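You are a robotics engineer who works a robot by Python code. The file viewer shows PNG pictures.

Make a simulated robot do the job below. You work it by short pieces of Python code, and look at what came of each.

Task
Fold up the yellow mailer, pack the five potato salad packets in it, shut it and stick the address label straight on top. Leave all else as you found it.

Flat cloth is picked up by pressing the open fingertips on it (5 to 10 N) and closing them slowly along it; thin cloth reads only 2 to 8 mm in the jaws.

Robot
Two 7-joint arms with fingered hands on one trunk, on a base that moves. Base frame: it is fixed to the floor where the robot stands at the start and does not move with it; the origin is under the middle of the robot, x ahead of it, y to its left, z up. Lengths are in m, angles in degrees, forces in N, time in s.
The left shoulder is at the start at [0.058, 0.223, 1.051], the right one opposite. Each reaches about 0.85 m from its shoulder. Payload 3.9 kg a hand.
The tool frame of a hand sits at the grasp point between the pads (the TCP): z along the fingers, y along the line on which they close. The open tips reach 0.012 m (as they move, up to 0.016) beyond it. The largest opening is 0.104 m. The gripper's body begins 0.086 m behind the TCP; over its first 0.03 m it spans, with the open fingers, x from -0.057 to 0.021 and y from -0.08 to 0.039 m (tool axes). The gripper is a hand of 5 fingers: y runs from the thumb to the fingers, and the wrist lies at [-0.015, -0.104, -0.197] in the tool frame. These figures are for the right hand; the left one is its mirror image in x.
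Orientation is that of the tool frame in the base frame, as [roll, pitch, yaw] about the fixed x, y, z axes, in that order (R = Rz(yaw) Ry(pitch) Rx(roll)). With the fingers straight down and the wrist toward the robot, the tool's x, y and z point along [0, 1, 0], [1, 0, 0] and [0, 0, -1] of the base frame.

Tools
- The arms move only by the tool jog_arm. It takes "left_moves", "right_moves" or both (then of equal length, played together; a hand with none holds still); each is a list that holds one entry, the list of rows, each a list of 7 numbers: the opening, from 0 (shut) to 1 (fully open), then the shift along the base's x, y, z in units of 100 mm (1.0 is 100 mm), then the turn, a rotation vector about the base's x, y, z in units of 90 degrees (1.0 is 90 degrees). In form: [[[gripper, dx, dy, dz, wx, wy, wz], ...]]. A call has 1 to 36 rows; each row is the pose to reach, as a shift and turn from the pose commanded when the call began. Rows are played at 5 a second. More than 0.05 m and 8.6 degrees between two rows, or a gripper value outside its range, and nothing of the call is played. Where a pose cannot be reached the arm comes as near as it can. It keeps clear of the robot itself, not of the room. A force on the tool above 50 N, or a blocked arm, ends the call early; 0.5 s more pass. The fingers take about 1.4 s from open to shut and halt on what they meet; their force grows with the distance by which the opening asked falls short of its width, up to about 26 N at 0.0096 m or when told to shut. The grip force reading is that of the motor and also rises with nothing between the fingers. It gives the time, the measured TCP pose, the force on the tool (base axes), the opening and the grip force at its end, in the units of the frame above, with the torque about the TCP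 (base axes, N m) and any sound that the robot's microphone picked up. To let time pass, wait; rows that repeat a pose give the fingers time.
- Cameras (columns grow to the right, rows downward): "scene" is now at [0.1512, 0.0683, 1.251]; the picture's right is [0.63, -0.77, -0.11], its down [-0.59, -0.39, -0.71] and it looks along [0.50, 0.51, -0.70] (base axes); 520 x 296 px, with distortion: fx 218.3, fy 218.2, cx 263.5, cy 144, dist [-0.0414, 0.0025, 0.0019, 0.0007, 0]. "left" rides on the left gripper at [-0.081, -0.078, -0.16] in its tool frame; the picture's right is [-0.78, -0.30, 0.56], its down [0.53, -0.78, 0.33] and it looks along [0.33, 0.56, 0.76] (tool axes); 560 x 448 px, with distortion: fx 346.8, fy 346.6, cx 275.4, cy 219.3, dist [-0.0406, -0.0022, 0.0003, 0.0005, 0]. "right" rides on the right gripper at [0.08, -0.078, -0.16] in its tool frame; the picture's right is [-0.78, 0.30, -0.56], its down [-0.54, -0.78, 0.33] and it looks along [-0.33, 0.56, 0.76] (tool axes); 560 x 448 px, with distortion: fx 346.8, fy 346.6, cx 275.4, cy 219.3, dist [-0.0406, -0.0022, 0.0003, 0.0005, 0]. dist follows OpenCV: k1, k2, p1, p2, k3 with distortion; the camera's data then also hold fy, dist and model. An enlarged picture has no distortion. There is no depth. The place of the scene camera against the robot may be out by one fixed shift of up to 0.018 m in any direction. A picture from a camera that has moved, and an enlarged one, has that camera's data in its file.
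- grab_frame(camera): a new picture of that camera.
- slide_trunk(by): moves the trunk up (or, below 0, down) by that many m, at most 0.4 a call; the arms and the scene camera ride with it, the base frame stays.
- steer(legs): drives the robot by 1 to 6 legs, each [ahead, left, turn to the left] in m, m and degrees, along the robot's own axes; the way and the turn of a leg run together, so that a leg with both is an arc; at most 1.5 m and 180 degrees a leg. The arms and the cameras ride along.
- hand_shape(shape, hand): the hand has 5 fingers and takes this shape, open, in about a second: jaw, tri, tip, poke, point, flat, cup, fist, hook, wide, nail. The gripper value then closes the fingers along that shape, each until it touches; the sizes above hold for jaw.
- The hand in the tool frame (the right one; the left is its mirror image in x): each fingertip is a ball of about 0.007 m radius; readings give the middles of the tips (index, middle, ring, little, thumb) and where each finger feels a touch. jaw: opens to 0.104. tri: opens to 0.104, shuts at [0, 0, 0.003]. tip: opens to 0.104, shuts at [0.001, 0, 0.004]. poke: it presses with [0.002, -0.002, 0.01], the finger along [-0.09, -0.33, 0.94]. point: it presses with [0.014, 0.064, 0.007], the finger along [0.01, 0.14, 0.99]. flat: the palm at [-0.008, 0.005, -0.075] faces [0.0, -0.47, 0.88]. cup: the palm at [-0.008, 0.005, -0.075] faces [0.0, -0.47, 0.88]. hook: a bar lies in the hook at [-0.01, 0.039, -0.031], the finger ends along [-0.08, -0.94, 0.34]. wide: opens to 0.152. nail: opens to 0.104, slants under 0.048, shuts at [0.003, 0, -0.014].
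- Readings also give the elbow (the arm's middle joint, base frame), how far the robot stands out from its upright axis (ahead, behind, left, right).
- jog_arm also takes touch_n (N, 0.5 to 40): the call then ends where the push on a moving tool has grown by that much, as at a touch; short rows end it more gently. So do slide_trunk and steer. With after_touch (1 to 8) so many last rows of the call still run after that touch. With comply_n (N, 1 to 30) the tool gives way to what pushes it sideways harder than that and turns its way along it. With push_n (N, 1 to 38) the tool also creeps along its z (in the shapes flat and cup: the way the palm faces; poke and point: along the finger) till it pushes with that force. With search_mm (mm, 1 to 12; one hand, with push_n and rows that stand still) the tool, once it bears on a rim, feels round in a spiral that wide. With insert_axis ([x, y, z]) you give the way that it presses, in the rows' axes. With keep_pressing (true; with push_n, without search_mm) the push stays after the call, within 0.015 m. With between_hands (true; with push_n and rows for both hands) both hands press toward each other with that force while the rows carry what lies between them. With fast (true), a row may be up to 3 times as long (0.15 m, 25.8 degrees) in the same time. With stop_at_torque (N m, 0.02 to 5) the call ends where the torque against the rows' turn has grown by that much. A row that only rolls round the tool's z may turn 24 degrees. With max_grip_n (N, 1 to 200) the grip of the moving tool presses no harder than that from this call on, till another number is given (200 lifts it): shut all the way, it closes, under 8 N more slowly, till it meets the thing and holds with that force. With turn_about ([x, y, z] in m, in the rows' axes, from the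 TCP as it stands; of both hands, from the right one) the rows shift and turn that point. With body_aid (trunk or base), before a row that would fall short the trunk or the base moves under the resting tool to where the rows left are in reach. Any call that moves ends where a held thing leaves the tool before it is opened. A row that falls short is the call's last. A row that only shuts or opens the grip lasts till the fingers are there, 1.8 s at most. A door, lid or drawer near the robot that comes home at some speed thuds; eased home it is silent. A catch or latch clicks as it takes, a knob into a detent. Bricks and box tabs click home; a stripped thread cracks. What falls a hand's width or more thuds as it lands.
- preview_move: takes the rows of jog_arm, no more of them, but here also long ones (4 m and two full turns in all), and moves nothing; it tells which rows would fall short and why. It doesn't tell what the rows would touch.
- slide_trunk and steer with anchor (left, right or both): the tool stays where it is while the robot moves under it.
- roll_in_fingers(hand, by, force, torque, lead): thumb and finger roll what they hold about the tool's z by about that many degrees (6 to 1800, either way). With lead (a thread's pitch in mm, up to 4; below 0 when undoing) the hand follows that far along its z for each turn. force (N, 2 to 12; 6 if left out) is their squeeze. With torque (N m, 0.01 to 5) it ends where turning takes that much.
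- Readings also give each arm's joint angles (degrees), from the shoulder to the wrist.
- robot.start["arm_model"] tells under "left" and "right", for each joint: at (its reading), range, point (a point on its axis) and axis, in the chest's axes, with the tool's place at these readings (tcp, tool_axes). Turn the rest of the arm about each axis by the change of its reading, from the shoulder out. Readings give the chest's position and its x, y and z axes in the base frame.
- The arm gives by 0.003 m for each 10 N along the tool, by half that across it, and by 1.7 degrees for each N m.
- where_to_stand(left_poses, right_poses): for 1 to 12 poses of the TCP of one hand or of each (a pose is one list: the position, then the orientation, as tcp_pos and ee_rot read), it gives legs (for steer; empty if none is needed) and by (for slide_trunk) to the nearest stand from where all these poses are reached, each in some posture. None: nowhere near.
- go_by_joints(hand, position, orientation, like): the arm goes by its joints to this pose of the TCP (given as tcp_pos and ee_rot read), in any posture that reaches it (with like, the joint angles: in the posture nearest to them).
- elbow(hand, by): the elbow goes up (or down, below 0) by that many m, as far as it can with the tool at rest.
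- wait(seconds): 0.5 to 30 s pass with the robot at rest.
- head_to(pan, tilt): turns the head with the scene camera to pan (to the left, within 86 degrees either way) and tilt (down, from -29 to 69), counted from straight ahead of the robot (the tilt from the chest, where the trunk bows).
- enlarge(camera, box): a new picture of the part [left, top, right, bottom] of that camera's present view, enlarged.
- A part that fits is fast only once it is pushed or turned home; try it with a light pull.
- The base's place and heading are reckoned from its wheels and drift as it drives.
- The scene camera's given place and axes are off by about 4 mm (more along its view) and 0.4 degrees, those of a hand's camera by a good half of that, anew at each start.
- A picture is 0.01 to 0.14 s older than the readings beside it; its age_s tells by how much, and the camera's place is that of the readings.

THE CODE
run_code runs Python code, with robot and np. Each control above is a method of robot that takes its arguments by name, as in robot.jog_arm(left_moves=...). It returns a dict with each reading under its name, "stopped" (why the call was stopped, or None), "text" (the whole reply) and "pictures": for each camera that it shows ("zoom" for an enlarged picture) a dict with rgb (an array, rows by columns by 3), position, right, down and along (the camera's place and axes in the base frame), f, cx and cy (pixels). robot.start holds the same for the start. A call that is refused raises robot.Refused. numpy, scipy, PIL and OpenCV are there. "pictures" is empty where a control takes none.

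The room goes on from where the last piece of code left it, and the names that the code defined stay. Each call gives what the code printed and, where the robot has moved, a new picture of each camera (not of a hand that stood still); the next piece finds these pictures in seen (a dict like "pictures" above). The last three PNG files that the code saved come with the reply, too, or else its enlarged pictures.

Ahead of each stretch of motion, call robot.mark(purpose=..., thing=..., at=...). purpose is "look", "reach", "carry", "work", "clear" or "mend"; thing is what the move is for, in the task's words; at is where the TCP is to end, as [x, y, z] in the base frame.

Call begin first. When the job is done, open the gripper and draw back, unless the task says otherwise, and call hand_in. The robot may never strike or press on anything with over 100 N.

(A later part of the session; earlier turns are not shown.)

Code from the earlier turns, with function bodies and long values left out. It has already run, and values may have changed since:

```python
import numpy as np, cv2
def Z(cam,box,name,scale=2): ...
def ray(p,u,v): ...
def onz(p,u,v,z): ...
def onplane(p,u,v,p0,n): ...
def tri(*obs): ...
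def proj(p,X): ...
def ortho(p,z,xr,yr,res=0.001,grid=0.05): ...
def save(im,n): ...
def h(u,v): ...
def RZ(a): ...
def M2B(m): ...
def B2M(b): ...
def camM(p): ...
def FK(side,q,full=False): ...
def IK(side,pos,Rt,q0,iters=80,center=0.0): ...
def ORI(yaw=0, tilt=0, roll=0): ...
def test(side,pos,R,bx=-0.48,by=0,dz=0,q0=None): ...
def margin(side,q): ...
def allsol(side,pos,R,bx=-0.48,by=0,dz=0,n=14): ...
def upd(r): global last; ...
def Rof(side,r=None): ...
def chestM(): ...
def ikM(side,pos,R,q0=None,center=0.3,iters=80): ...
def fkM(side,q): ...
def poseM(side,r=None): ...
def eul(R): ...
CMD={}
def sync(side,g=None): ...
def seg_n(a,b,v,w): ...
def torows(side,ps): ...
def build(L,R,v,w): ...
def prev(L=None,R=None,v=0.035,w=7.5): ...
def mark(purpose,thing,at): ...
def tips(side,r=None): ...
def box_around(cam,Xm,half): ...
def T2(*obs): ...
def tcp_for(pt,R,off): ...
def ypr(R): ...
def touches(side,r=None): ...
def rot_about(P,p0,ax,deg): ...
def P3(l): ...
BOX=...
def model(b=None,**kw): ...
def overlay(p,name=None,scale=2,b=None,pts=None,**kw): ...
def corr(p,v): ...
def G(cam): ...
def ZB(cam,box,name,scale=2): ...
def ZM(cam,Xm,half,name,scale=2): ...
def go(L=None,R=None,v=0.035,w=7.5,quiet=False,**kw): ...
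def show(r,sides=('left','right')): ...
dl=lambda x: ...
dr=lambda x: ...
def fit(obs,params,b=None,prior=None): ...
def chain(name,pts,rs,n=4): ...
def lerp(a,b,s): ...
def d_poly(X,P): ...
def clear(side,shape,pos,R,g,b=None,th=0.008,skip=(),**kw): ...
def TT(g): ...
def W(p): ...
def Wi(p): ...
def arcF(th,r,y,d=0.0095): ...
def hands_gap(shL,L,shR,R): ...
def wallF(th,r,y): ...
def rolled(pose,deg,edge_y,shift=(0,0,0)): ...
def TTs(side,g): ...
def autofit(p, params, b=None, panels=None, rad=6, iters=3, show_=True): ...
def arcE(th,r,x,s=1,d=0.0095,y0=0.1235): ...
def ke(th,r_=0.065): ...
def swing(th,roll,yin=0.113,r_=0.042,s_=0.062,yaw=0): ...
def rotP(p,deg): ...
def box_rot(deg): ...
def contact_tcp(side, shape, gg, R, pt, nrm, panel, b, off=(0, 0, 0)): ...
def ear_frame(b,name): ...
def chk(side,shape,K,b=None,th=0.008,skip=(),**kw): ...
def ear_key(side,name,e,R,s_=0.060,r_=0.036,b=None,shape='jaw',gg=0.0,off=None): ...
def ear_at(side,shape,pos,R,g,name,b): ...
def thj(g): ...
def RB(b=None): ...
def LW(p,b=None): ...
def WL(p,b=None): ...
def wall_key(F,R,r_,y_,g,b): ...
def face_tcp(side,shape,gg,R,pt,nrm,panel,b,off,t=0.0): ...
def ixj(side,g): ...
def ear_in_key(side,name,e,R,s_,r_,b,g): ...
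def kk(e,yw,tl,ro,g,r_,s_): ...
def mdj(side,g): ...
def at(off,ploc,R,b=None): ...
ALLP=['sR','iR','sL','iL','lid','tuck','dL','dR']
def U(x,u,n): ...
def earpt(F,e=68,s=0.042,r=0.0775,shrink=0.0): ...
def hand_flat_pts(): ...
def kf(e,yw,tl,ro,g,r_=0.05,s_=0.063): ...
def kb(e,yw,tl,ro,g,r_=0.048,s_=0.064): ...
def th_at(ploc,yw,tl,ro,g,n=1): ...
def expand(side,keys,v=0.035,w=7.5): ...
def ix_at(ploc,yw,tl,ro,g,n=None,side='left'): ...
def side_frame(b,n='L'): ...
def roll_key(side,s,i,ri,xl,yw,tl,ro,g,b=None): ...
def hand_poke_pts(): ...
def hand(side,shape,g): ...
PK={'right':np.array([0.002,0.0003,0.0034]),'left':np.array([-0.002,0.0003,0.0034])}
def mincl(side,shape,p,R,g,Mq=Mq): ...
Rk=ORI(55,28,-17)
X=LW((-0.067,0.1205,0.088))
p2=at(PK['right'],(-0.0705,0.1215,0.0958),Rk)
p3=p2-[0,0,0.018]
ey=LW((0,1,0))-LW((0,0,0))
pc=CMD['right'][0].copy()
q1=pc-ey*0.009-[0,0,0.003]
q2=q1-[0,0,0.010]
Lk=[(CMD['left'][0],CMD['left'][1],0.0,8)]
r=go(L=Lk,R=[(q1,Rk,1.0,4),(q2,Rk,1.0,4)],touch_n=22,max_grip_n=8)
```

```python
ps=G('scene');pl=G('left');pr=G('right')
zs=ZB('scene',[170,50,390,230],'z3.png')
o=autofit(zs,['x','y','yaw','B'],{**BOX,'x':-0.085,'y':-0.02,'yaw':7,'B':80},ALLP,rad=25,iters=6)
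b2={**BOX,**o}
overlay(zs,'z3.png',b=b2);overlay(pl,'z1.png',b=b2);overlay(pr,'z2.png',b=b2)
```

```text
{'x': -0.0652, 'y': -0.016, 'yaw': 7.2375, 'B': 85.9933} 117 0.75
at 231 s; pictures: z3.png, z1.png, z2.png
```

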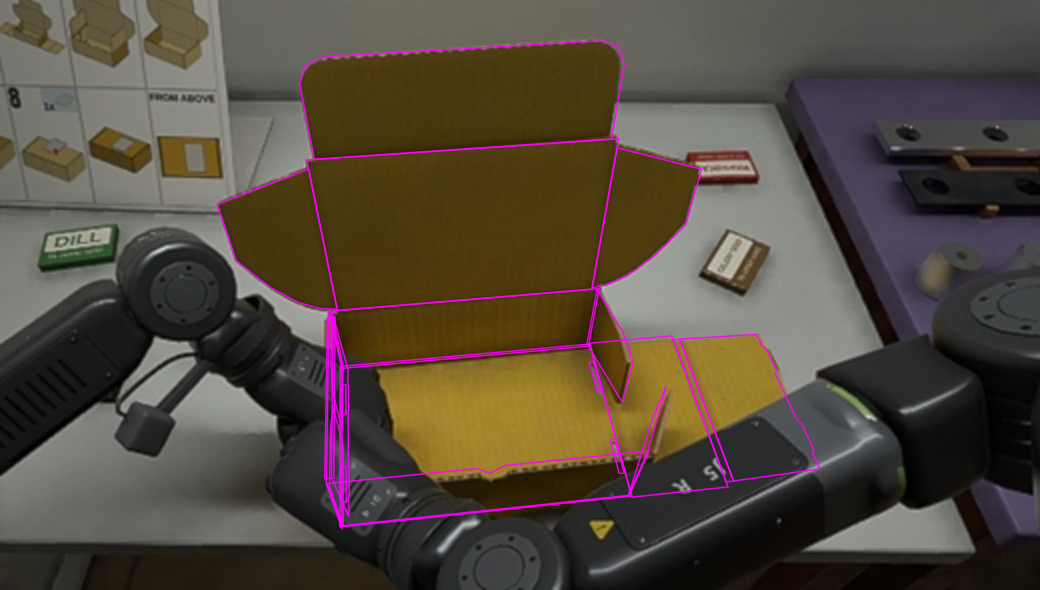

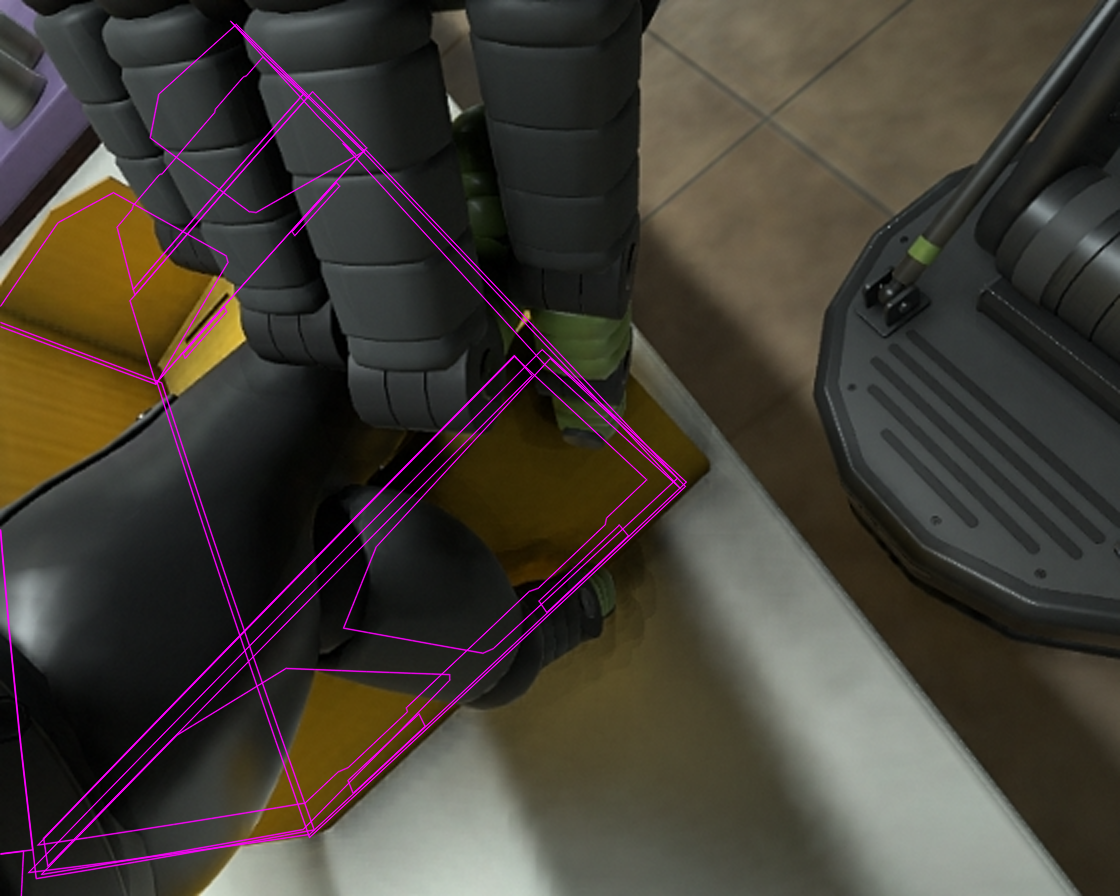

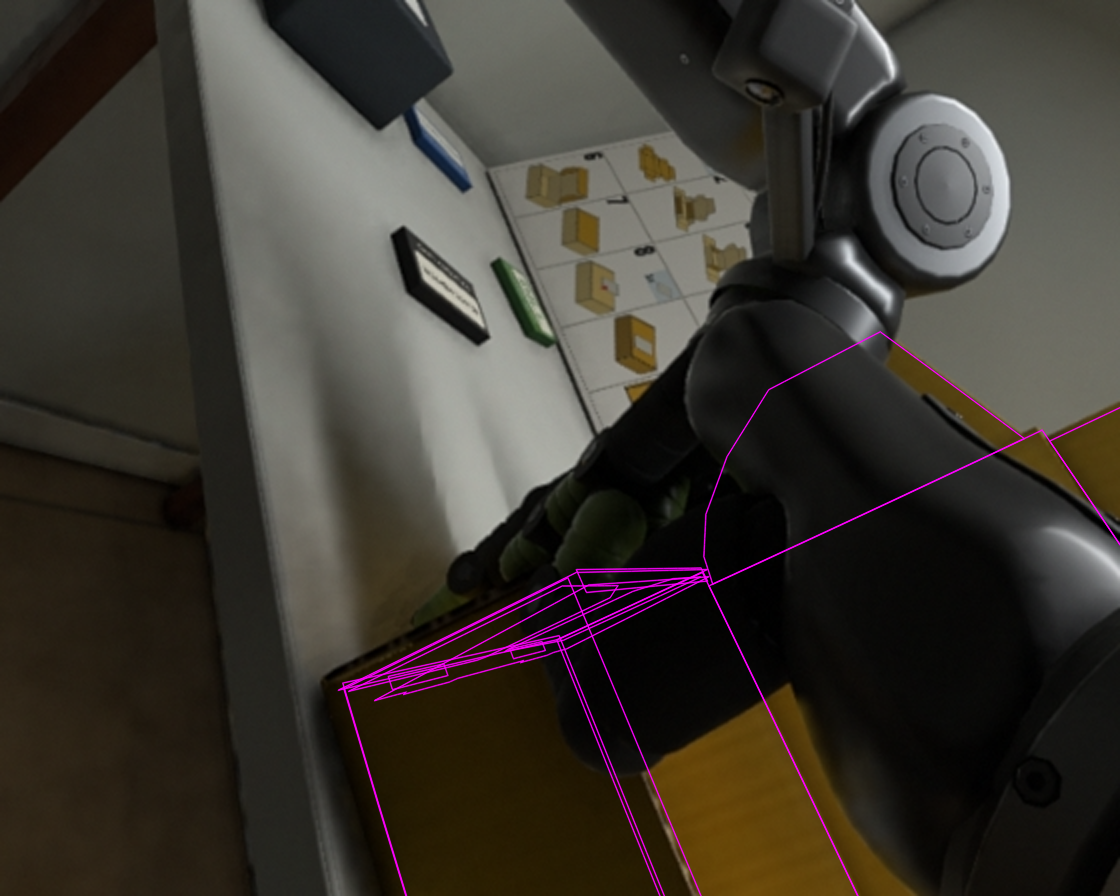

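```python
o=fit([(pl,(706,464),'sL',3),(pl,(325,828),'sL',0),(pl,(162,385),'bottom',1),(pr,(329,684),'sL',3)],['x','y','yaw'],b2)
b2.update(o)
o=autofit(zs,['B','yaw'],{**b2,'B':81},ALLP,rad=12,iters=4)
b2.update(B=o['B'])
print(model(b2)['eBL'][4]-[0,0,.783],model(b2)['eBL'][3]-[0,0,.783])
overlay(zs,'z3.png',b=b2)
```

```text
{'x': -0.0701, 'y': -0.0145, 'yaw': 8.008} res [-1.   2.4  0.1  1.8 -0.4 -1.9 -3.3  2.9]
{'B': 85.2173, 'yaw': 7.648} 88 0.71
[-0.05255483  0.11116969  0.0793936 ] [-0.0767767   0.10776208  0.06889649]
at 231 s; pictures: z3.png
```

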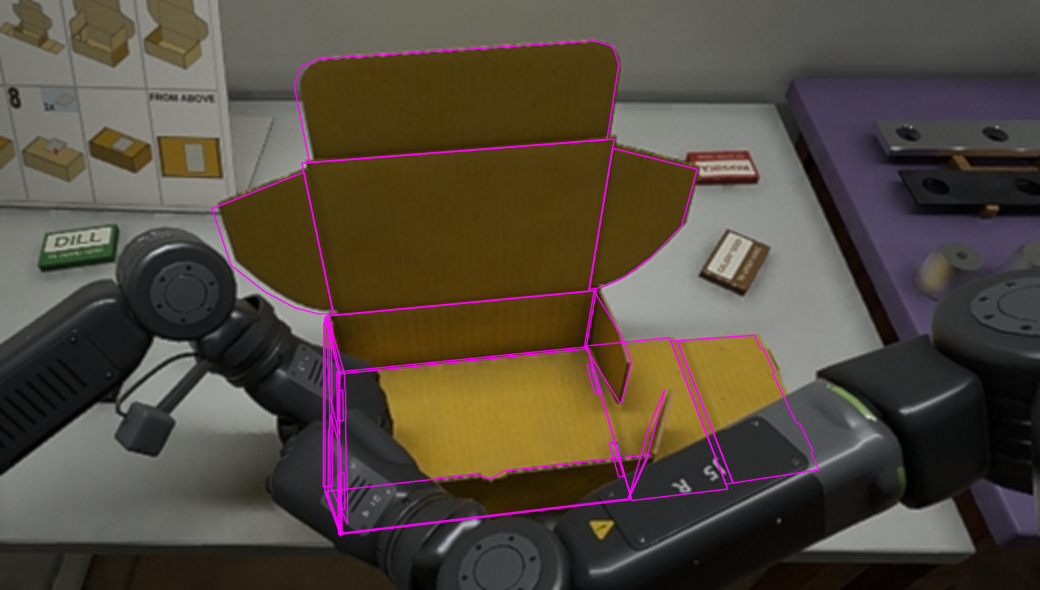

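```python
BOX.update(x=-0.070,y=-0.0153,yaw=7.6,B=84)
N,P,rr=hand('right','jaw',0.06)
for n,p,q in zip(N,P,rr): print(n,p.round(3),round(q,4))
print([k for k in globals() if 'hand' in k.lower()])
print(robot.start.keys())
```

```text
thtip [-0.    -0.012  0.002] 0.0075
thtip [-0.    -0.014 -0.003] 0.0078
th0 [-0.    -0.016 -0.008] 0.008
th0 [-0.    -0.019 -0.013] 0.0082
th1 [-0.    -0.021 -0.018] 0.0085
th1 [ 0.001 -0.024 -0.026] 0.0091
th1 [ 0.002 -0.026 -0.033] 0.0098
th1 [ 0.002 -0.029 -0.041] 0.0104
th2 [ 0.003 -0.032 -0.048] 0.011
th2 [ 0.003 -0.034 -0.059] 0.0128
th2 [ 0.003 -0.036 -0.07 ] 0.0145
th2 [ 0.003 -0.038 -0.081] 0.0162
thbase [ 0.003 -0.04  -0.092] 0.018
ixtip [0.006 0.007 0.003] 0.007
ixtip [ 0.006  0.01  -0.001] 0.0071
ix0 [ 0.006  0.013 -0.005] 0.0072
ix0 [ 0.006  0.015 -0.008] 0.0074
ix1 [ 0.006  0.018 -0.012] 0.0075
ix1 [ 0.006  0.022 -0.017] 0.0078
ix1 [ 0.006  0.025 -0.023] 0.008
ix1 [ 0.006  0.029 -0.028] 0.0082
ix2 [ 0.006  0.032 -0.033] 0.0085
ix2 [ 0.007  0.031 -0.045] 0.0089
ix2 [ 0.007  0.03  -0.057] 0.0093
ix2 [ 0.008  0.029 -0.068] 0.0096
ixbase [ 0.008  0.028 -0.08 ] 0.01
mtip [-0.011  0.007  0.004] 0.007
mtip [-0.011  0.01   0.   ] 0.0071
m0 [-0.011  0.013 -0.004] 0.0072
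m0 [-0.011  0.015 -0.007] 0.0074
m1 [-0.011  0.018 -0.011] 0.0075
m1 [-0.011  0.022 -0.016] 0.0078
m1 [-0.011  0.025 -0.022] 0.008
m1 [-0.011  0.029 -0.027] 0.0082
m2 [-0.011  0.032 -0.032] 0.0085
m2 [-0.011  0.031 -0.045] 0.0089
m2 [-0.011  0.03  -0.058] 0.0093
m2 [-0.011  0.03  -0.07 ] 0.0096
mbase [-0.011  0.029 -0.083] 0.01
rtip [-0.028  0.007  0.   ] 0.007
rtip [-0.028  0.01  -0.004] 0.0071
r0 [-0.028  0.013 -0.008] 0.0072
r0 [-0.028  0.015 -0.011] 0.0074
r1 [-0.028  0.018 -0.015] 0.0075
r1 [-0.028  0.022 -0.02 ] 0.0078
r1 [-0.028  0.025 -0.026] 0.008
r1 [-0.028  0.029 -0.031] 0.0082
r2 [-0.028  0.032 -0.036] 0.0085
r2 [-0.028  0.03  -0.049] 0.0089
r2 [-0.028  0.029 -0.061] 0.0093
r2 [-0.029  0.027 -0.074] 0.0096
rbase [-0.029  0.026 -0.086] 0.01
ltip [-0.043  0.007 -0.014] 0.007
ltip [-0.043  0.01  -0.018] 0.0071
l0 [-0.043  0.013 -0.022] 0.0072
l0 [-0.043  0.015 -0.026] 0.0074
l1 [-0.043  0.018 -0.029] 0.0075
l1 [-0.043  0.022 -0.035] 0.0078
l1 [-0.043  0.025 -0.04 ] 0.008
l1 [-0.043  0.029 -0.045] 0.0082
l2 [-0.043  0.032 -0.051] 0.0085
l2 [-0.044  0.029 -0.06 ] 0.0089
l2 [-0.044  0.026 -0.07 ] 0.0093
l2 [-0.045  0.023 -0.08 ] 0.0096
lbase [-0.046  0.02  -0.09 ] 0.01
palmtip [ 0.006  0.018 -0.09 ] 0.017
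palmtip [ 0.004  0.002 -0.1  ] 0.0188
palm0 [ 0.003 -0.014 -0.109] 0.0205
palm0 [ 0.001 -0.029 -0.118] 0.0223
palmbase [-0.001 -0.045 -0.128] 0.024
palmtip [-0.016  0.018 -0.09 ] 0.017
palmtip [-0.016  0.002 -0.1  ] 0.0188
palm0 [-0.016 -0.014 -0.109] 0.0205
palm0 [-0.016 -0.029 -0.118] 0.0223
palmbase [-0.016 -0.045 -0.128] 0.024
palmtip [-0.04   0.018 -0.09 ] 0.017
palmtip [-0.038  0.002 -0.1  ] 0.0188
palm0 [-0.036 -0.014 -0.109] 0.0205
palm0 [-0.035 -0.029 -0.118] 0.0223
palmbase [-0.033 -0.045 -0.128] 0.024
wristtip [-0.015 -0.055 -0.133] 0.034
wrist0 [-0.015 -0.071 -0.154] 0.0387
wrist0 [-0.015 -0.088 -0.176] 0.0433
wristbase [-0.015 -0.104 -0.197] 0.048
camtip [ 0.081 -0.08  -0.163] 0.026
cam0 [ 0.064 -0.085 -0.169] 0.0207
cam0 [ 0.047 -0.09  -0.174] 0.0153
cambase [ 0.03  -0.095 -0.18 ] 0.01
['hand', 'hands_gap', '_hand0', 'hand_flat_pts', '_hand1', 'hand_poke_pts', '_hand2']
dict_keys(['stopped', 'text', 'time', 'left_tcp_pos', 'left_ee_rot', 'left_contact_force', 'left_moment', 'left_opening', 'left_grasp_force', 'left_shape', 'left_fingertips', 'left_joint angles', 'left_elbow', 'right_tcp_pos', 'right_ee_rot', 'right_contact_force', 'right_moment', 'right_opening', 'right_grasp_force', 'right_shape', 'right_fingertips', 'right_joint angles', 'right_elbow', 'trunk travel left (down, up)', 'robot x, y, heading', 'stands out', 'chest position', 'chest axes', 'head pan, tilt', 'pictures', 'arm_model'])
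at 231 s; pictures: none, as the robot has not moved
```

```python
pL,RL=poseM('left');print(WL(pL),ypr(RL))
pin=(np.array(touches('left')[0])+np.array(touches('left')[4]))/2;print('pinch',WL(pin))
def Lrot(d):
    Rr=RZ(np.radians(d));return Rr@(pL-pin)+pin,Rr@RL
for yw,tl,ro in[(28,32,0),(20,35,0),(28,32,-8),(35,30,-8),(15,35,5),(22,38,-5),(10,38,0)]:
    R=ORI(yw,tl,ro);p=at(PK['right'],(-0.070,0.120,0.088),R)
    Lp=Lrot(12)
    rr_=robot.preview_move(**build(None,[(p+[0,0,0.03],R,1.0),(p,R,1.0)],0.035,7.5)[1])
    q,e,el=ikM('right',p,R)
    print((yw,tl,ro),(R@np.array([-0.07,-0.31,0.95])).round(2),hands_gap('jaw',(*Lp,0.06),'poke',(p,R,1.0)),clear('right','poke',p,R,1.0),rr_['text'].split('\n')[0][:150],np.round(q),el.round(2))
```

```text
[-0.03624366  0.12326965  0.0136    ] (np.float64(-97.8), np.float64(-2.6), np.float64(-4.9))
pinch [-0.04165649  0.12218265  0.0102    ]
(28, 32, 0) [ 0.25  0.05 -0.97] ('palmtip', 'ix1', 14) {'front': ('ixtip', 5), 'eFL': ('ixtip', 2), 'sL': ('ixtip', -3), 'tL': ('ixtip', -3), 'iL': ('ixtip', -4)} every row is in reach [ 42.  18. -87. 127. -23. -81.  68.] [[-0.48 -0.16  1.16]
 [-0.48 -0.22  1.16]
 [-0.42 -0.25  1.09]
 [-0.28 -0.3   0.91]
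 [-0.28 -0.21  0.93]
 [-0.32 -0.01  0.99]
 [-0.27  0.01  0.97]]
(20, 35, 0) [ 0.3   0.03 -0.96] ('palmtip', 'ix1', 15) {'front': ('ixtip', 5), 'eFL': ('ixtip', 2), 'sL': ('ixtip', -3), 'tL': ('ixtip', -3), 'iL': ('ixtip', -4)} every row is in reach [ 32.  13. -83. 125. -35. -85.  65.] [[-0.48 -0.16  1.16]
 [-0.48 -0.22  1.16]
 [-0.43 -0.25  1.07]
 [-0.32 -0.28  0.88]
 [-0.32 -0.18  0.9 ]
 [-0.34  0.01  0.98]
 [-0.29  0.03  0.96]]
(28, 32, -8) [ 0.31 -0.07 -0.95] ('palmtip', 'ix1', 15) {'front': ('ixtip', 5), 'eFL': ('ixtip', 2), 'sL': ('ixtip', -3), 'tL': ('ixtip', -3), 'iL': ('ixtip', -4)} every row is in reach [ 41.  15. -87. 126. -25. -85.  60.] [[-0.48 -0.16  1.16]
 [-0.48 -0.22  1.16]
 [-0.42 -0.25  1.08]
 [-0.28 -0.29  0.91]
 [-0.29 -0.19  0.92]
 [-0.33  0.    0.99]
 [-0.28  0.02  0.97]]
(35, 30, -8) [ 0.29 -0.05 -0.96] ('palmtip', 'ix1', 15) {'front': ('ixtip', 5), 'eFL': ('ixtip', 2), 'sL': ('ixtip', -3), 'tL': ('ixtip', -3), 'iL': ('ixtip', -4)} every row is in reach [ 48.  18. -90. 128. -16. -80.  62.] [[-0.48 -0.16  1.16]
 [-0.48 -0.22  1.16]
 [-0.41 -0.25  1.09]
 [-0.25 -0.31  0.94]
 [-0.26 -0.21  0.95]
 [-0.31 -0.02  0.99]
 [-0.27  0.01  0.97]]
(15, 35, 5) [ 0.28  0.09 -0.96] ('palmtip', 'ix1', 14) {'front': ('ixtip', 5), 'eFL': ('ixtip', 2), 'sL': ('ixtip', -3), 'tL': ('ixtip', -3), 'iL': ('ixtip', -4)} every row is in reach [ 27.  11. -80. 124. -39. -85.  68.] [[-0.48 -0.16  1.16]
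 [-0.48 -0.22  1.16]
 [-0.44 -0.24  1.07]
 [-0.34 -0.27  0.86]
 [-0.33 -0.17  0.89]
 [-0.34  0.02  0.97]
 [-0.29  0.03  0.96]]
(22, 38, -5) [ 0.37 -0.01 -0.93] ('palmtip', 'ixtip', 16) {'front': ('ixtip', 5), 'eFL': ('ixtip', 2), 'sL': ('ixtip', -3), 'tL': ('ixtip', -3), 'iL': ('ixtip', -4)} every row is in reach [ 32.  13. -84. 124. -39. -82.  61.] [[-0.48 -0.16  1.16]
 [-0.48 -0.22  1.16]
 [-0.43 -0.25  1.07]
 [-0.32 -0.28  0.88]
 [-0.32 -0.18  0.89]
 [-0.34  0.01  0.97]
 [-0.29  0.03  0.95]]
(10, 38, 0) [ 0.35 -0.01 -0.94] ('palmtip', 'ix1', 16) {'front': ('ixtip', 5), 'eFL': ('ixtip', 2), 'sL': ('ixtip', -3), 'tL': ('ixtip', -3), 'iL': ('ixtip', -4)} every row is in reach [ 21.   6. -78. 120. -50. -86.  62.] [[-0.48 -0.16  1.16]
 [-0.48 -0.22  1.16]
 [-0.45 -0.23  1.07]
 [-0.37 -0.24  0.85]
 [-0.36 -0.14  0.87]
 [-0.36  0.04  0.96]
 [-0.3   0.05  0.95]]
at 231 s; pictures: scene
```

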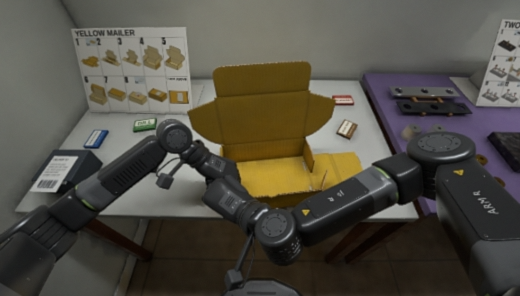

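```python
Rk=ORI(20,28,0)
Lp=Lrot(12);Lp=(np.array([Lp[0][0],Lp[0][1],0.7942]),Lp[1])
pR,RR=poseM('right');ey=LW((0,1,0))-LW((0,0,0))
ph=at(PK['right'],(-0.068,0.1195,0.103),Rk)
tipnow=pR+RR@PK['right']
Ra=ORI(50,28,-14);Rb=ORI(38,28,-8)
k1=(tipnow+ey*0.004+[-0.003,0,0.022]-Ra@PK['right'],Ra,1.0,2)
k2=(at(PK['right'],(-0.072,0.127,0.107),Rb),Rb,1.0,2)
k3=(ph,Rk,1.0,3)
for k in(k1,k2,k3):print(hands_gap('jaw',(*Lp,0.06),'poke',k[:3]),clear('right','poke',*k[:3]))
Lk=[(Lrot(4)[0]*[1,1,0]+[0,0,0.7942],Lrot(4)[1],0.0,2),(*Lp,0.0,5)]
print(robot.preview_move(**build(Lk,[k1,k2,k3],0.035,7.5)[1])['text'][:200])
mark('mend','top of the left side wall: put the fingertip back on the strip',ph)
r=go(L=Lk,R=[k1,k2,k3],max_grip_n=10)
X=LW((-0.067,0.1205,0.088))
a=ZM('left',X,50,'z1.png');b=ZM('right',X,60,'z2.png')
```

```text
('palmtip', 'l2', 14) {'sL': ('ixtip', 6), 'tL': ('ixtip', 5)}
('palmtip', 'ixtip', 14) {}
('palmtip', 'ixtip', 10) {}
every row is in reach
left fingertips at the last pose, as now bent (base frame): [[0.474, 0.25, 0.79], [0.489, 0.262, 0.789], [0.503, 0.272, 0.793], [0.515, 0.28, 0.803], [0.469, 0.271, 0.793]]
right
t 232.9 stopped None
left M [-0.1217  0.1043  0.7954] [-86.0, -2.7, -5.1] F [-0.3  0.8  3.6] open 0.0046 grip 9.7 q [40, 38, -49, 104, 77, -76, -37]
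   index [-0.1275  0.0972  0.7915] thumb [-0.1227  0.1169  0.7926]
right M [-0.154   0.0926  0.8883] [19.4, 28.0, -0.3] F [-0.  -0.3 -0.1] open 0.0001 grip 0.1 q [63, 10, -100, 127, -8, -100, 88]
   index [-0.1519  0.0945  0.886 ] thumb [-0.1764  0.0904  0.9235]
   touch left [[-0.1275, 0.1011, 0.7915], [-0.1096, 0.1018, 0.7879], [-0.0937, 0.1053, 0.7926], [-0.0782, 0.1063, 0.8042], [-0.1227, 0.112, 0.7923]]
at 233 s; pictures: scene, right, left, z1.png, z2.png
```

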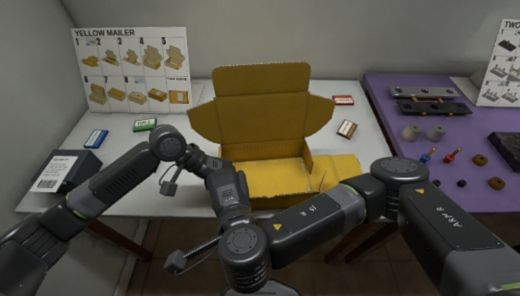

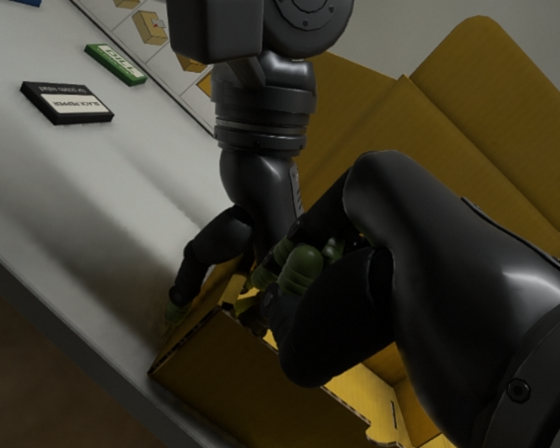

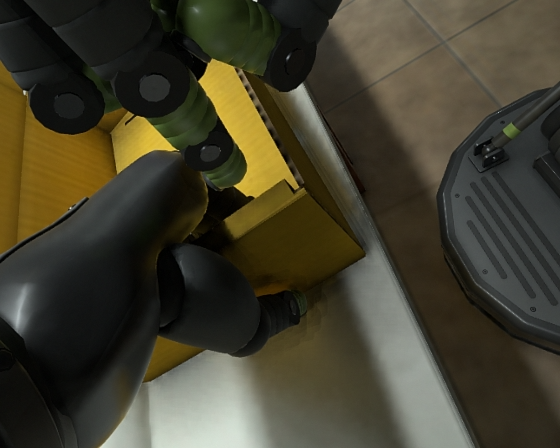

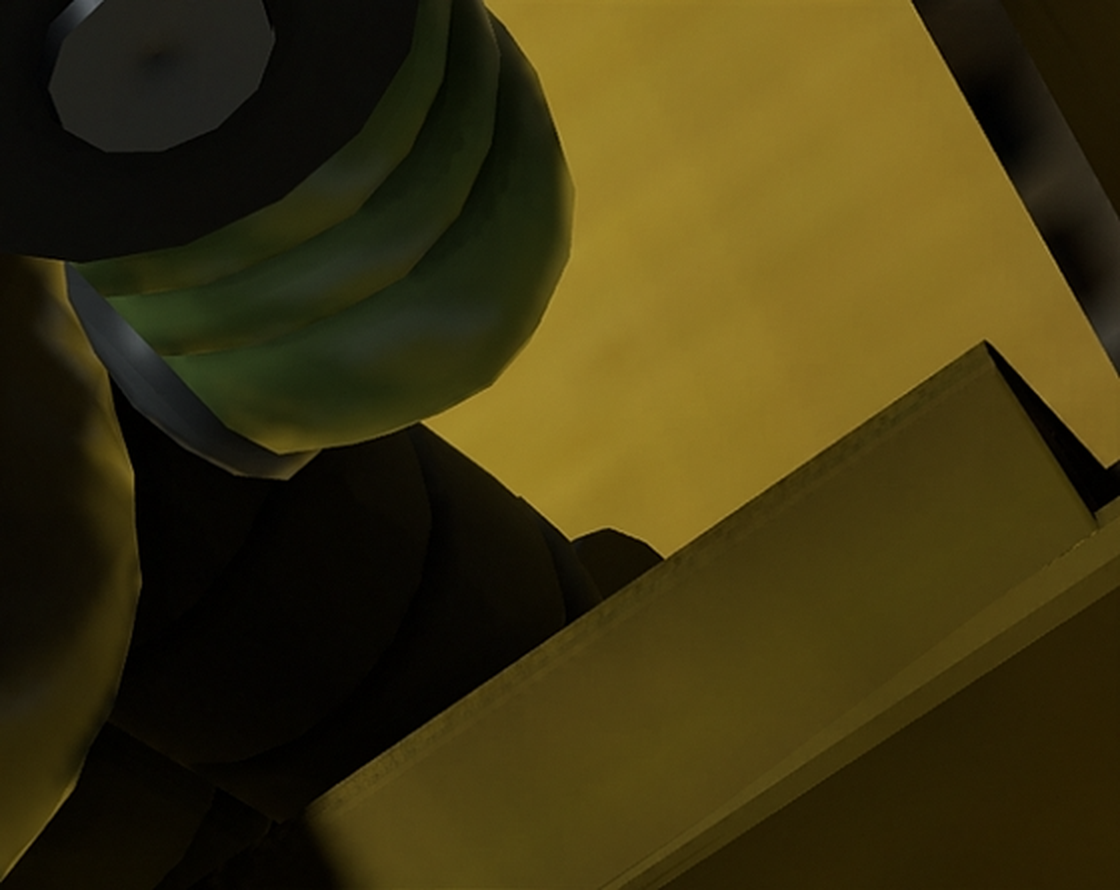

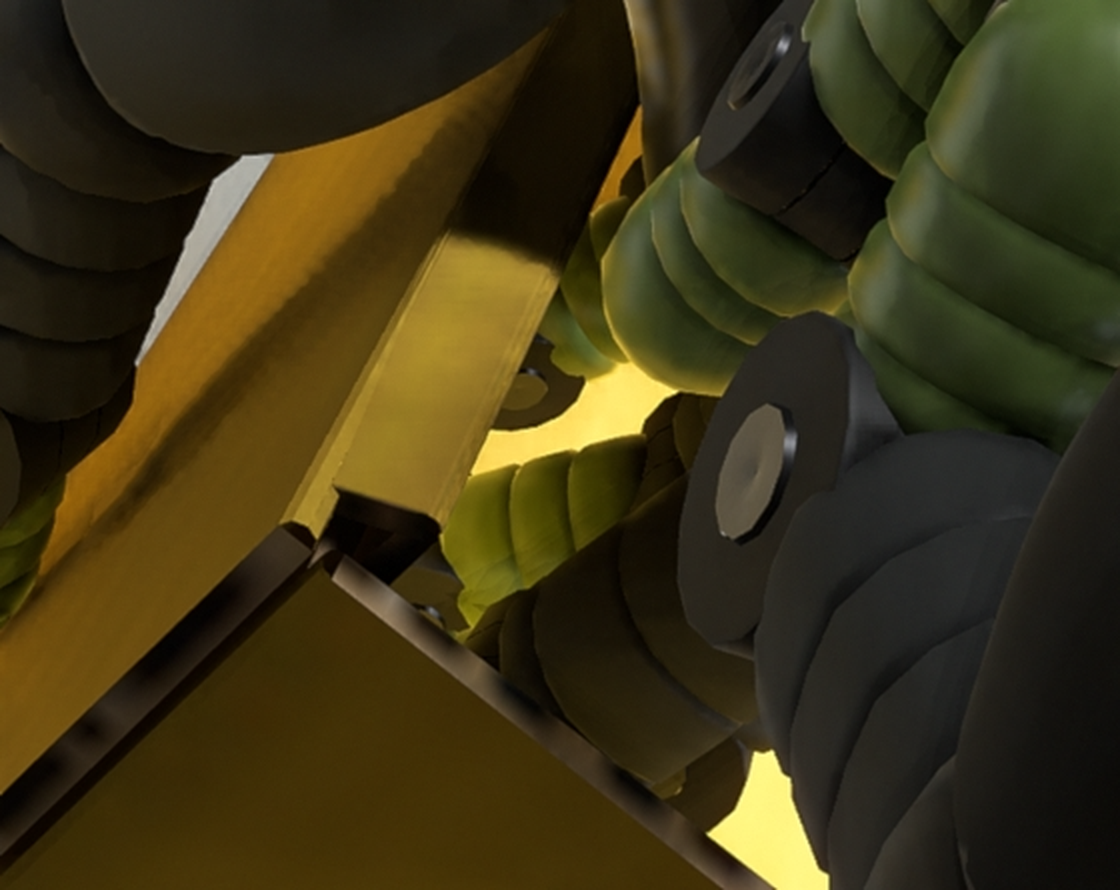

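```python
A,e=T2((a,985,343),(b,440,522));B,e2=T2((a,1097,522),(b,335,488));print(A,e,B,e2)
A2,e=T2((a,310,805),(b,556,272));print(A2,e)
tipc=tips('right')[0];print(tipc, CMD['right'][0]+Rk@PK['right'])
pl=G('left');o=fit([(pl,(727,512),'sL',3),(pl,(290,762),'sL',0)],['x','y','yaw'])
overlay(a,'z1.png',pts=[tipc,A,B],**o);overlay(b,'z2.png',pts=[tipc,A,B],**o)
c=ZB('right',[180,170,340,330],'z3.png')
```

```text
[-0.16692806  0.09971166  0.87148472] [0.0005, 0.0005] [-0.16749672  0.10556741  0.86854692] [0.0006, 0.0006]
[-0.1399333   0.10251346  0.87132431] [0.0003, 0.0003]
[-0.15194237  0.09452023  0.88603221] [-0.1532073   0.09415682  0.886     ]
{'x': -0.0729, 'y': -0.0091, 'yaw': 5.9964} res [-1.2  0.7  2.3 -0.4]
at 233 s; pictures: z1.png, z2.png, z3.png
```

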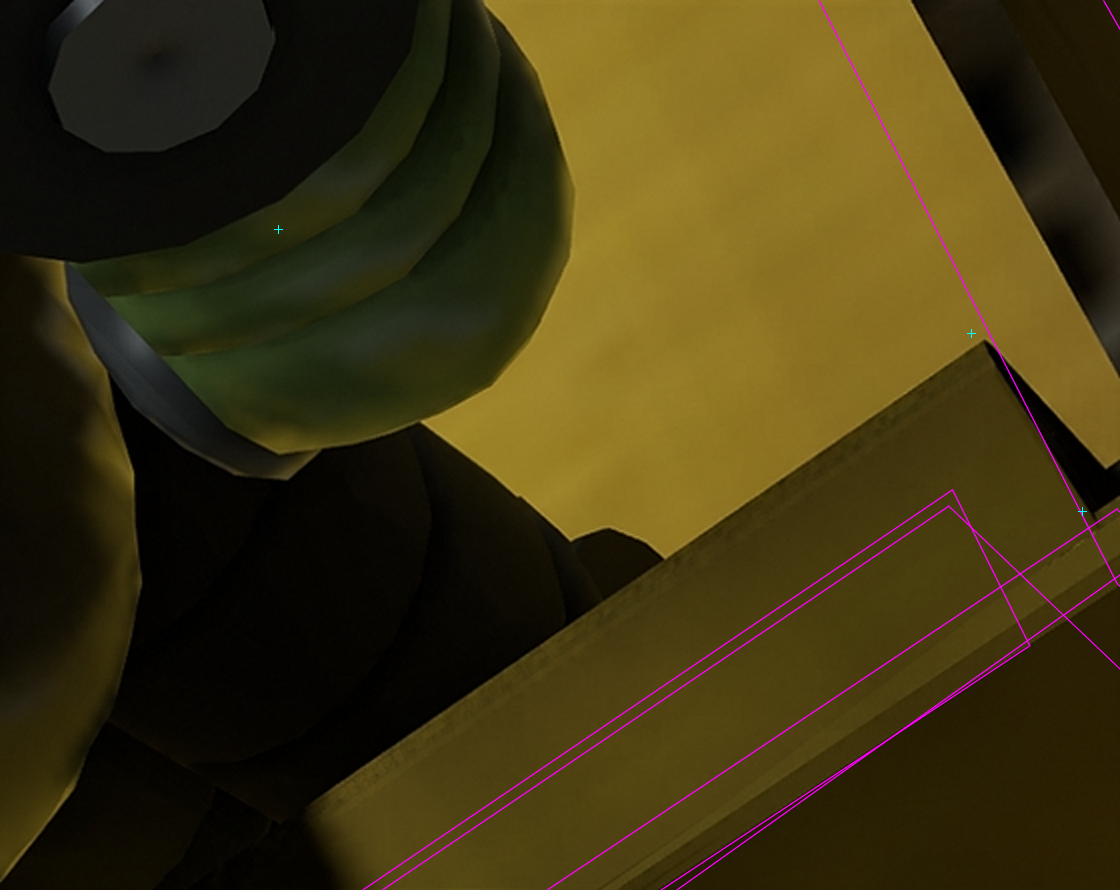

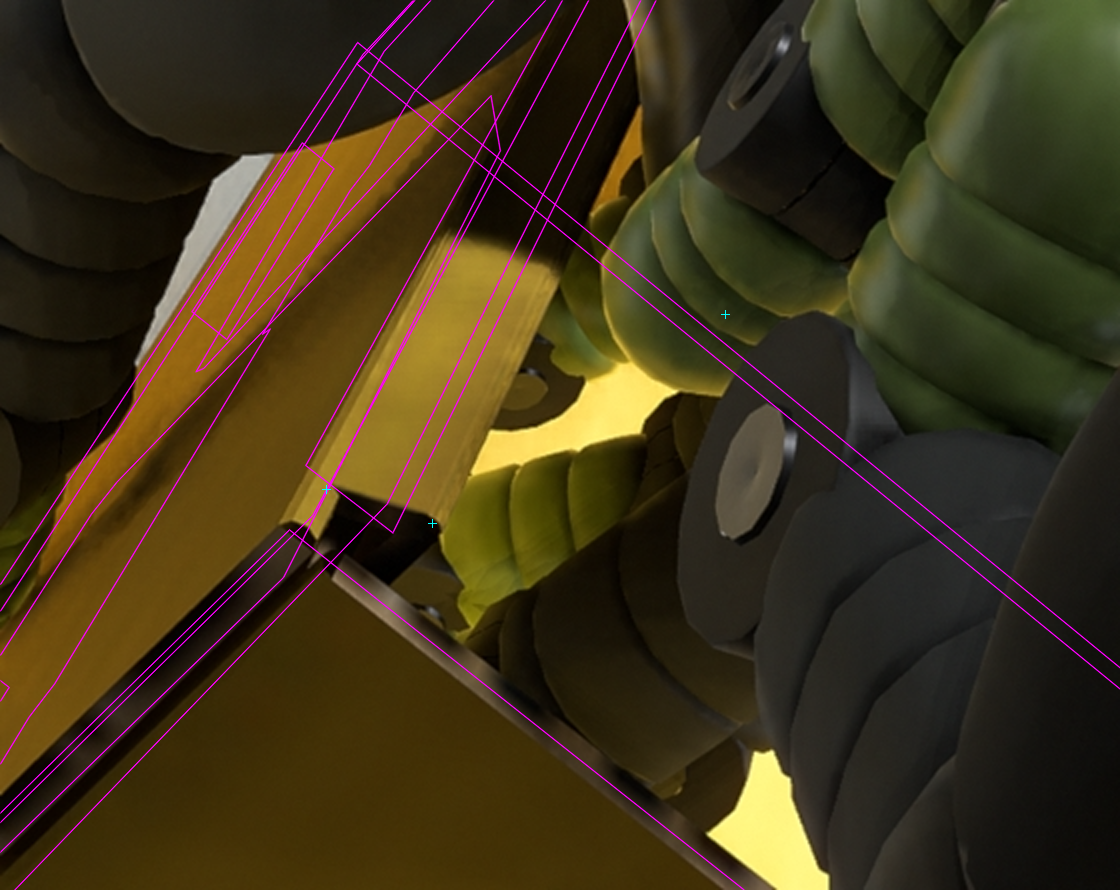

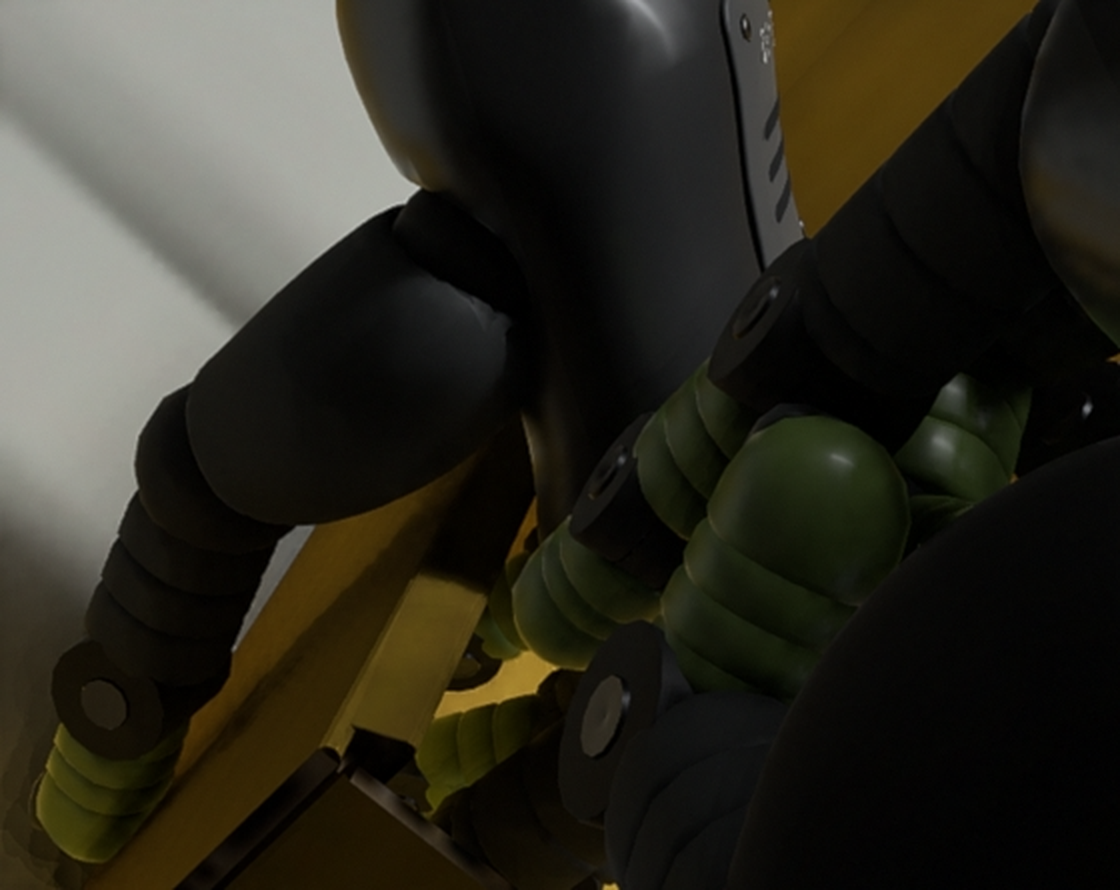

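```python
BOX.update(x=-0.0745,y=-0.0115,yaw=6.0)
tgt=np.array([-0.1585,0.1008,0.8805])
p2=CMD['right'][0]+(tgt-tipc)
mark('work','top of the left side wall: press the tabs into their slots',p2-[0,0,0.007])
r=go(R=[(p2,Rk,1.0,2)],quiet=True)
t=tips('right')[0];print(t,r['stopped'],r['right_contact_force'])
if abs(t[1]-tgt[1])<0.0015:
    r=go(R=[(CMD['right'][0]-[0,0,0.022],Rk,1.0,7)],touch_n=28)
    show(r,['left'])
a=ZM('left',X,50,'z1.png');b=ZM('right',X,60,'z2.png')
```

```text
off right [-0.0001  0.0018  0.001 ] 0.5
[-0.15890675  0.10156604  0.88203221] None [0.3, 0.2, 0.9]
  off right [-0.002   0.0002  0.0131] 1.3
t 235.7 stopped None
right M [-0.163   0.0999  0.8754] [20.2, 29.2, 0.4] F [-3.7 -2.4 25.2] open 0.0001 grip 0.1 q [60, 9, -102, 125, -12, -99, 89]
   index [-0.16    0.1031  0.8733] thumb [-0.1859  0.0967  0.9102]
   touch left [[-0.1288, 0.1012, 0.7919], [-0.1092, 0.1013, 0.7864], [-0.0955, 0.1051, 0.7929], [-0.0797, 0.1071, 0.8038], [-0.1237, 0.1115, 0.7919]]
   touch right [[-0.1537, 0.1013, 0.8686], None, None, None, None]
t 235.7 stopped None
left M [-0.1225  0.1042  0.7954] [-86.0, -2.7, -4.8] F [ 3.  -0.1  0. ] open 0.0049 grip 9.9 q [40, 38, -49, 104, 77, -76, -38]
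   index [-0.1288  0.0961  0.7913] thumb [-0.1235  0.1168  0.7926]
   touch left [[-0.1288, 0.1012, 0.7919], [-0.1092, 0.1013, 0.7864], [-0.0955, 0.1051, 0.7929], [-0.0797, 0.1071, 0.8038], [-0.1237, 0.1115, 0.7919]]
   touch right [[-0.1537, 0.1013, 0.8686], None, None, None, None]
at 236 s; pictures: scene, right, z1.png, z2.png
```

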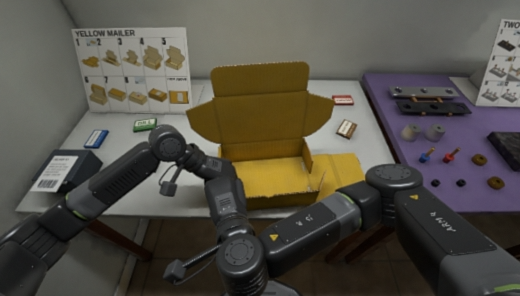

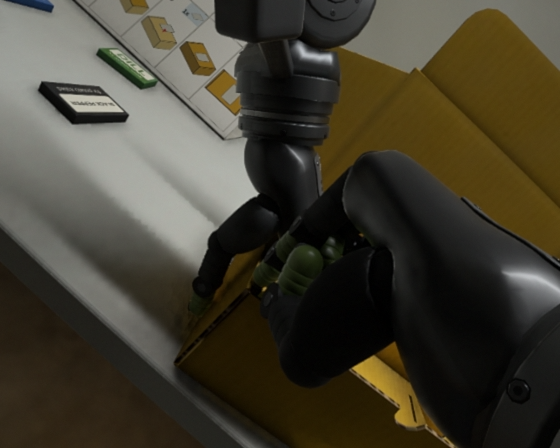

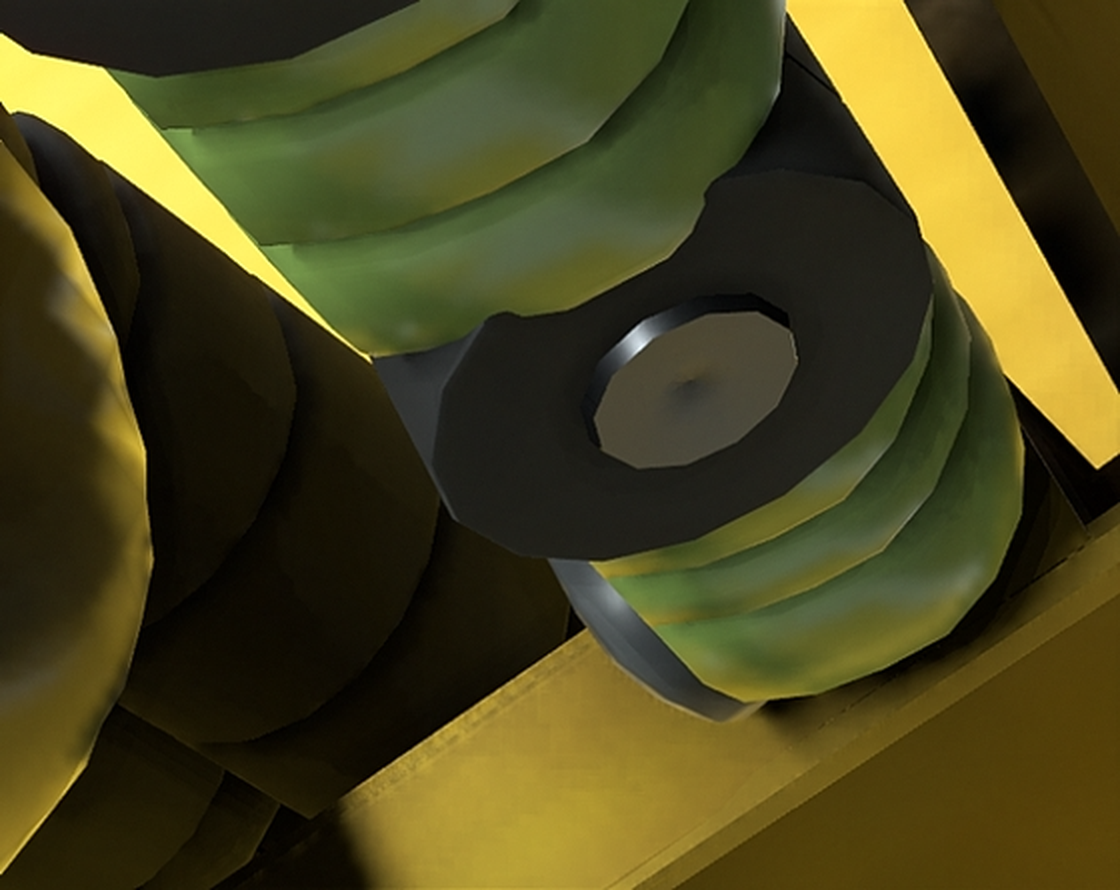

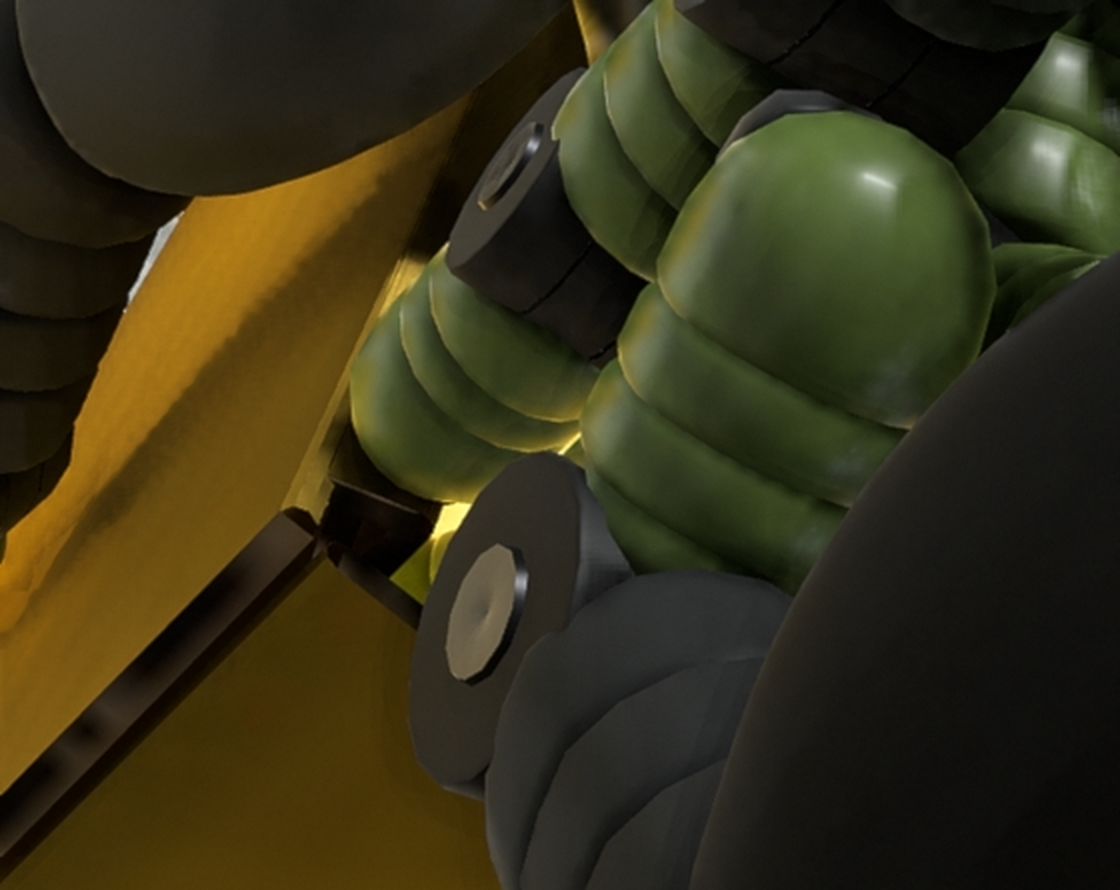

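```python
r=go(R=[(CMD['right'][0]+[0,-0.0015,-0.009],Rk,1.0,5),(CMD['right'][0]+[0,-0.0015,-0.009],Rk,1.0,2)],touch_n=17)
show(r,['left'])
a=ZM('left',X,50,'z1.png');b=ZM('right',X,60,'z2.png')
```

```text
off right [-0.0028  0.0003  0.019 ] 1.9
t 237.4 stopped None
right M [-0.1637  0.0985  0.8723] [20.1, 29.8, 0.7] F [-3.8 -2.9 38.6] open 0.0001 grip 0.1 q [60, 9, -103, 125, -13, -99, 90]
   index [-0.1607  0.1017  0.8702] thumb [-0.187   0.095   0.9069]
   touch left [[-0.1295, 0.1008, 0.7917], [-0.1099, 0.1018, 0.7867], [-0.0941, 0.1053, 0.7929], None, [-0.1238, 0.111, 0.7938]]
   touch right [[-0.1557, 0.1011, 0.8664], None, None, None, None]
  > left_mean force: [3.65, 2.44, 0.19]
  > right_mean force: [-3.0, -4.29, 37.84]
  > heard: click, click
t 237.4 stopped None
left M [-0.1225  0.1041  0.7951] [-85.9, -2.8, -4.6] F [3.6 1.  1.2] open 0.0061 grip 10.1 q [40, 38, -49, 104, 76, -76, -37]
   index [-0.1285  0.096   0.7907] thumb [-0.1235  0.1167  0.7923]
   touch left [[-0.1295, 0.1008, 0.7917], [-0.1099, 0.1018, 0.7867], [-0.0941, 0.1053, 0.7929], None, [-0.1238, 0.111, 0.7938]]
   touch right [[-0.1557, 0.1011, 0.8664], None, None, None, None]
  > left_mean force: [3.65, 2.44, 0.19]
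  > right_mean force: [-3.0, -4.29, 37.84]
  > heard: click, click
at 237 s; pictures: scene, z1.png, z2.png
```

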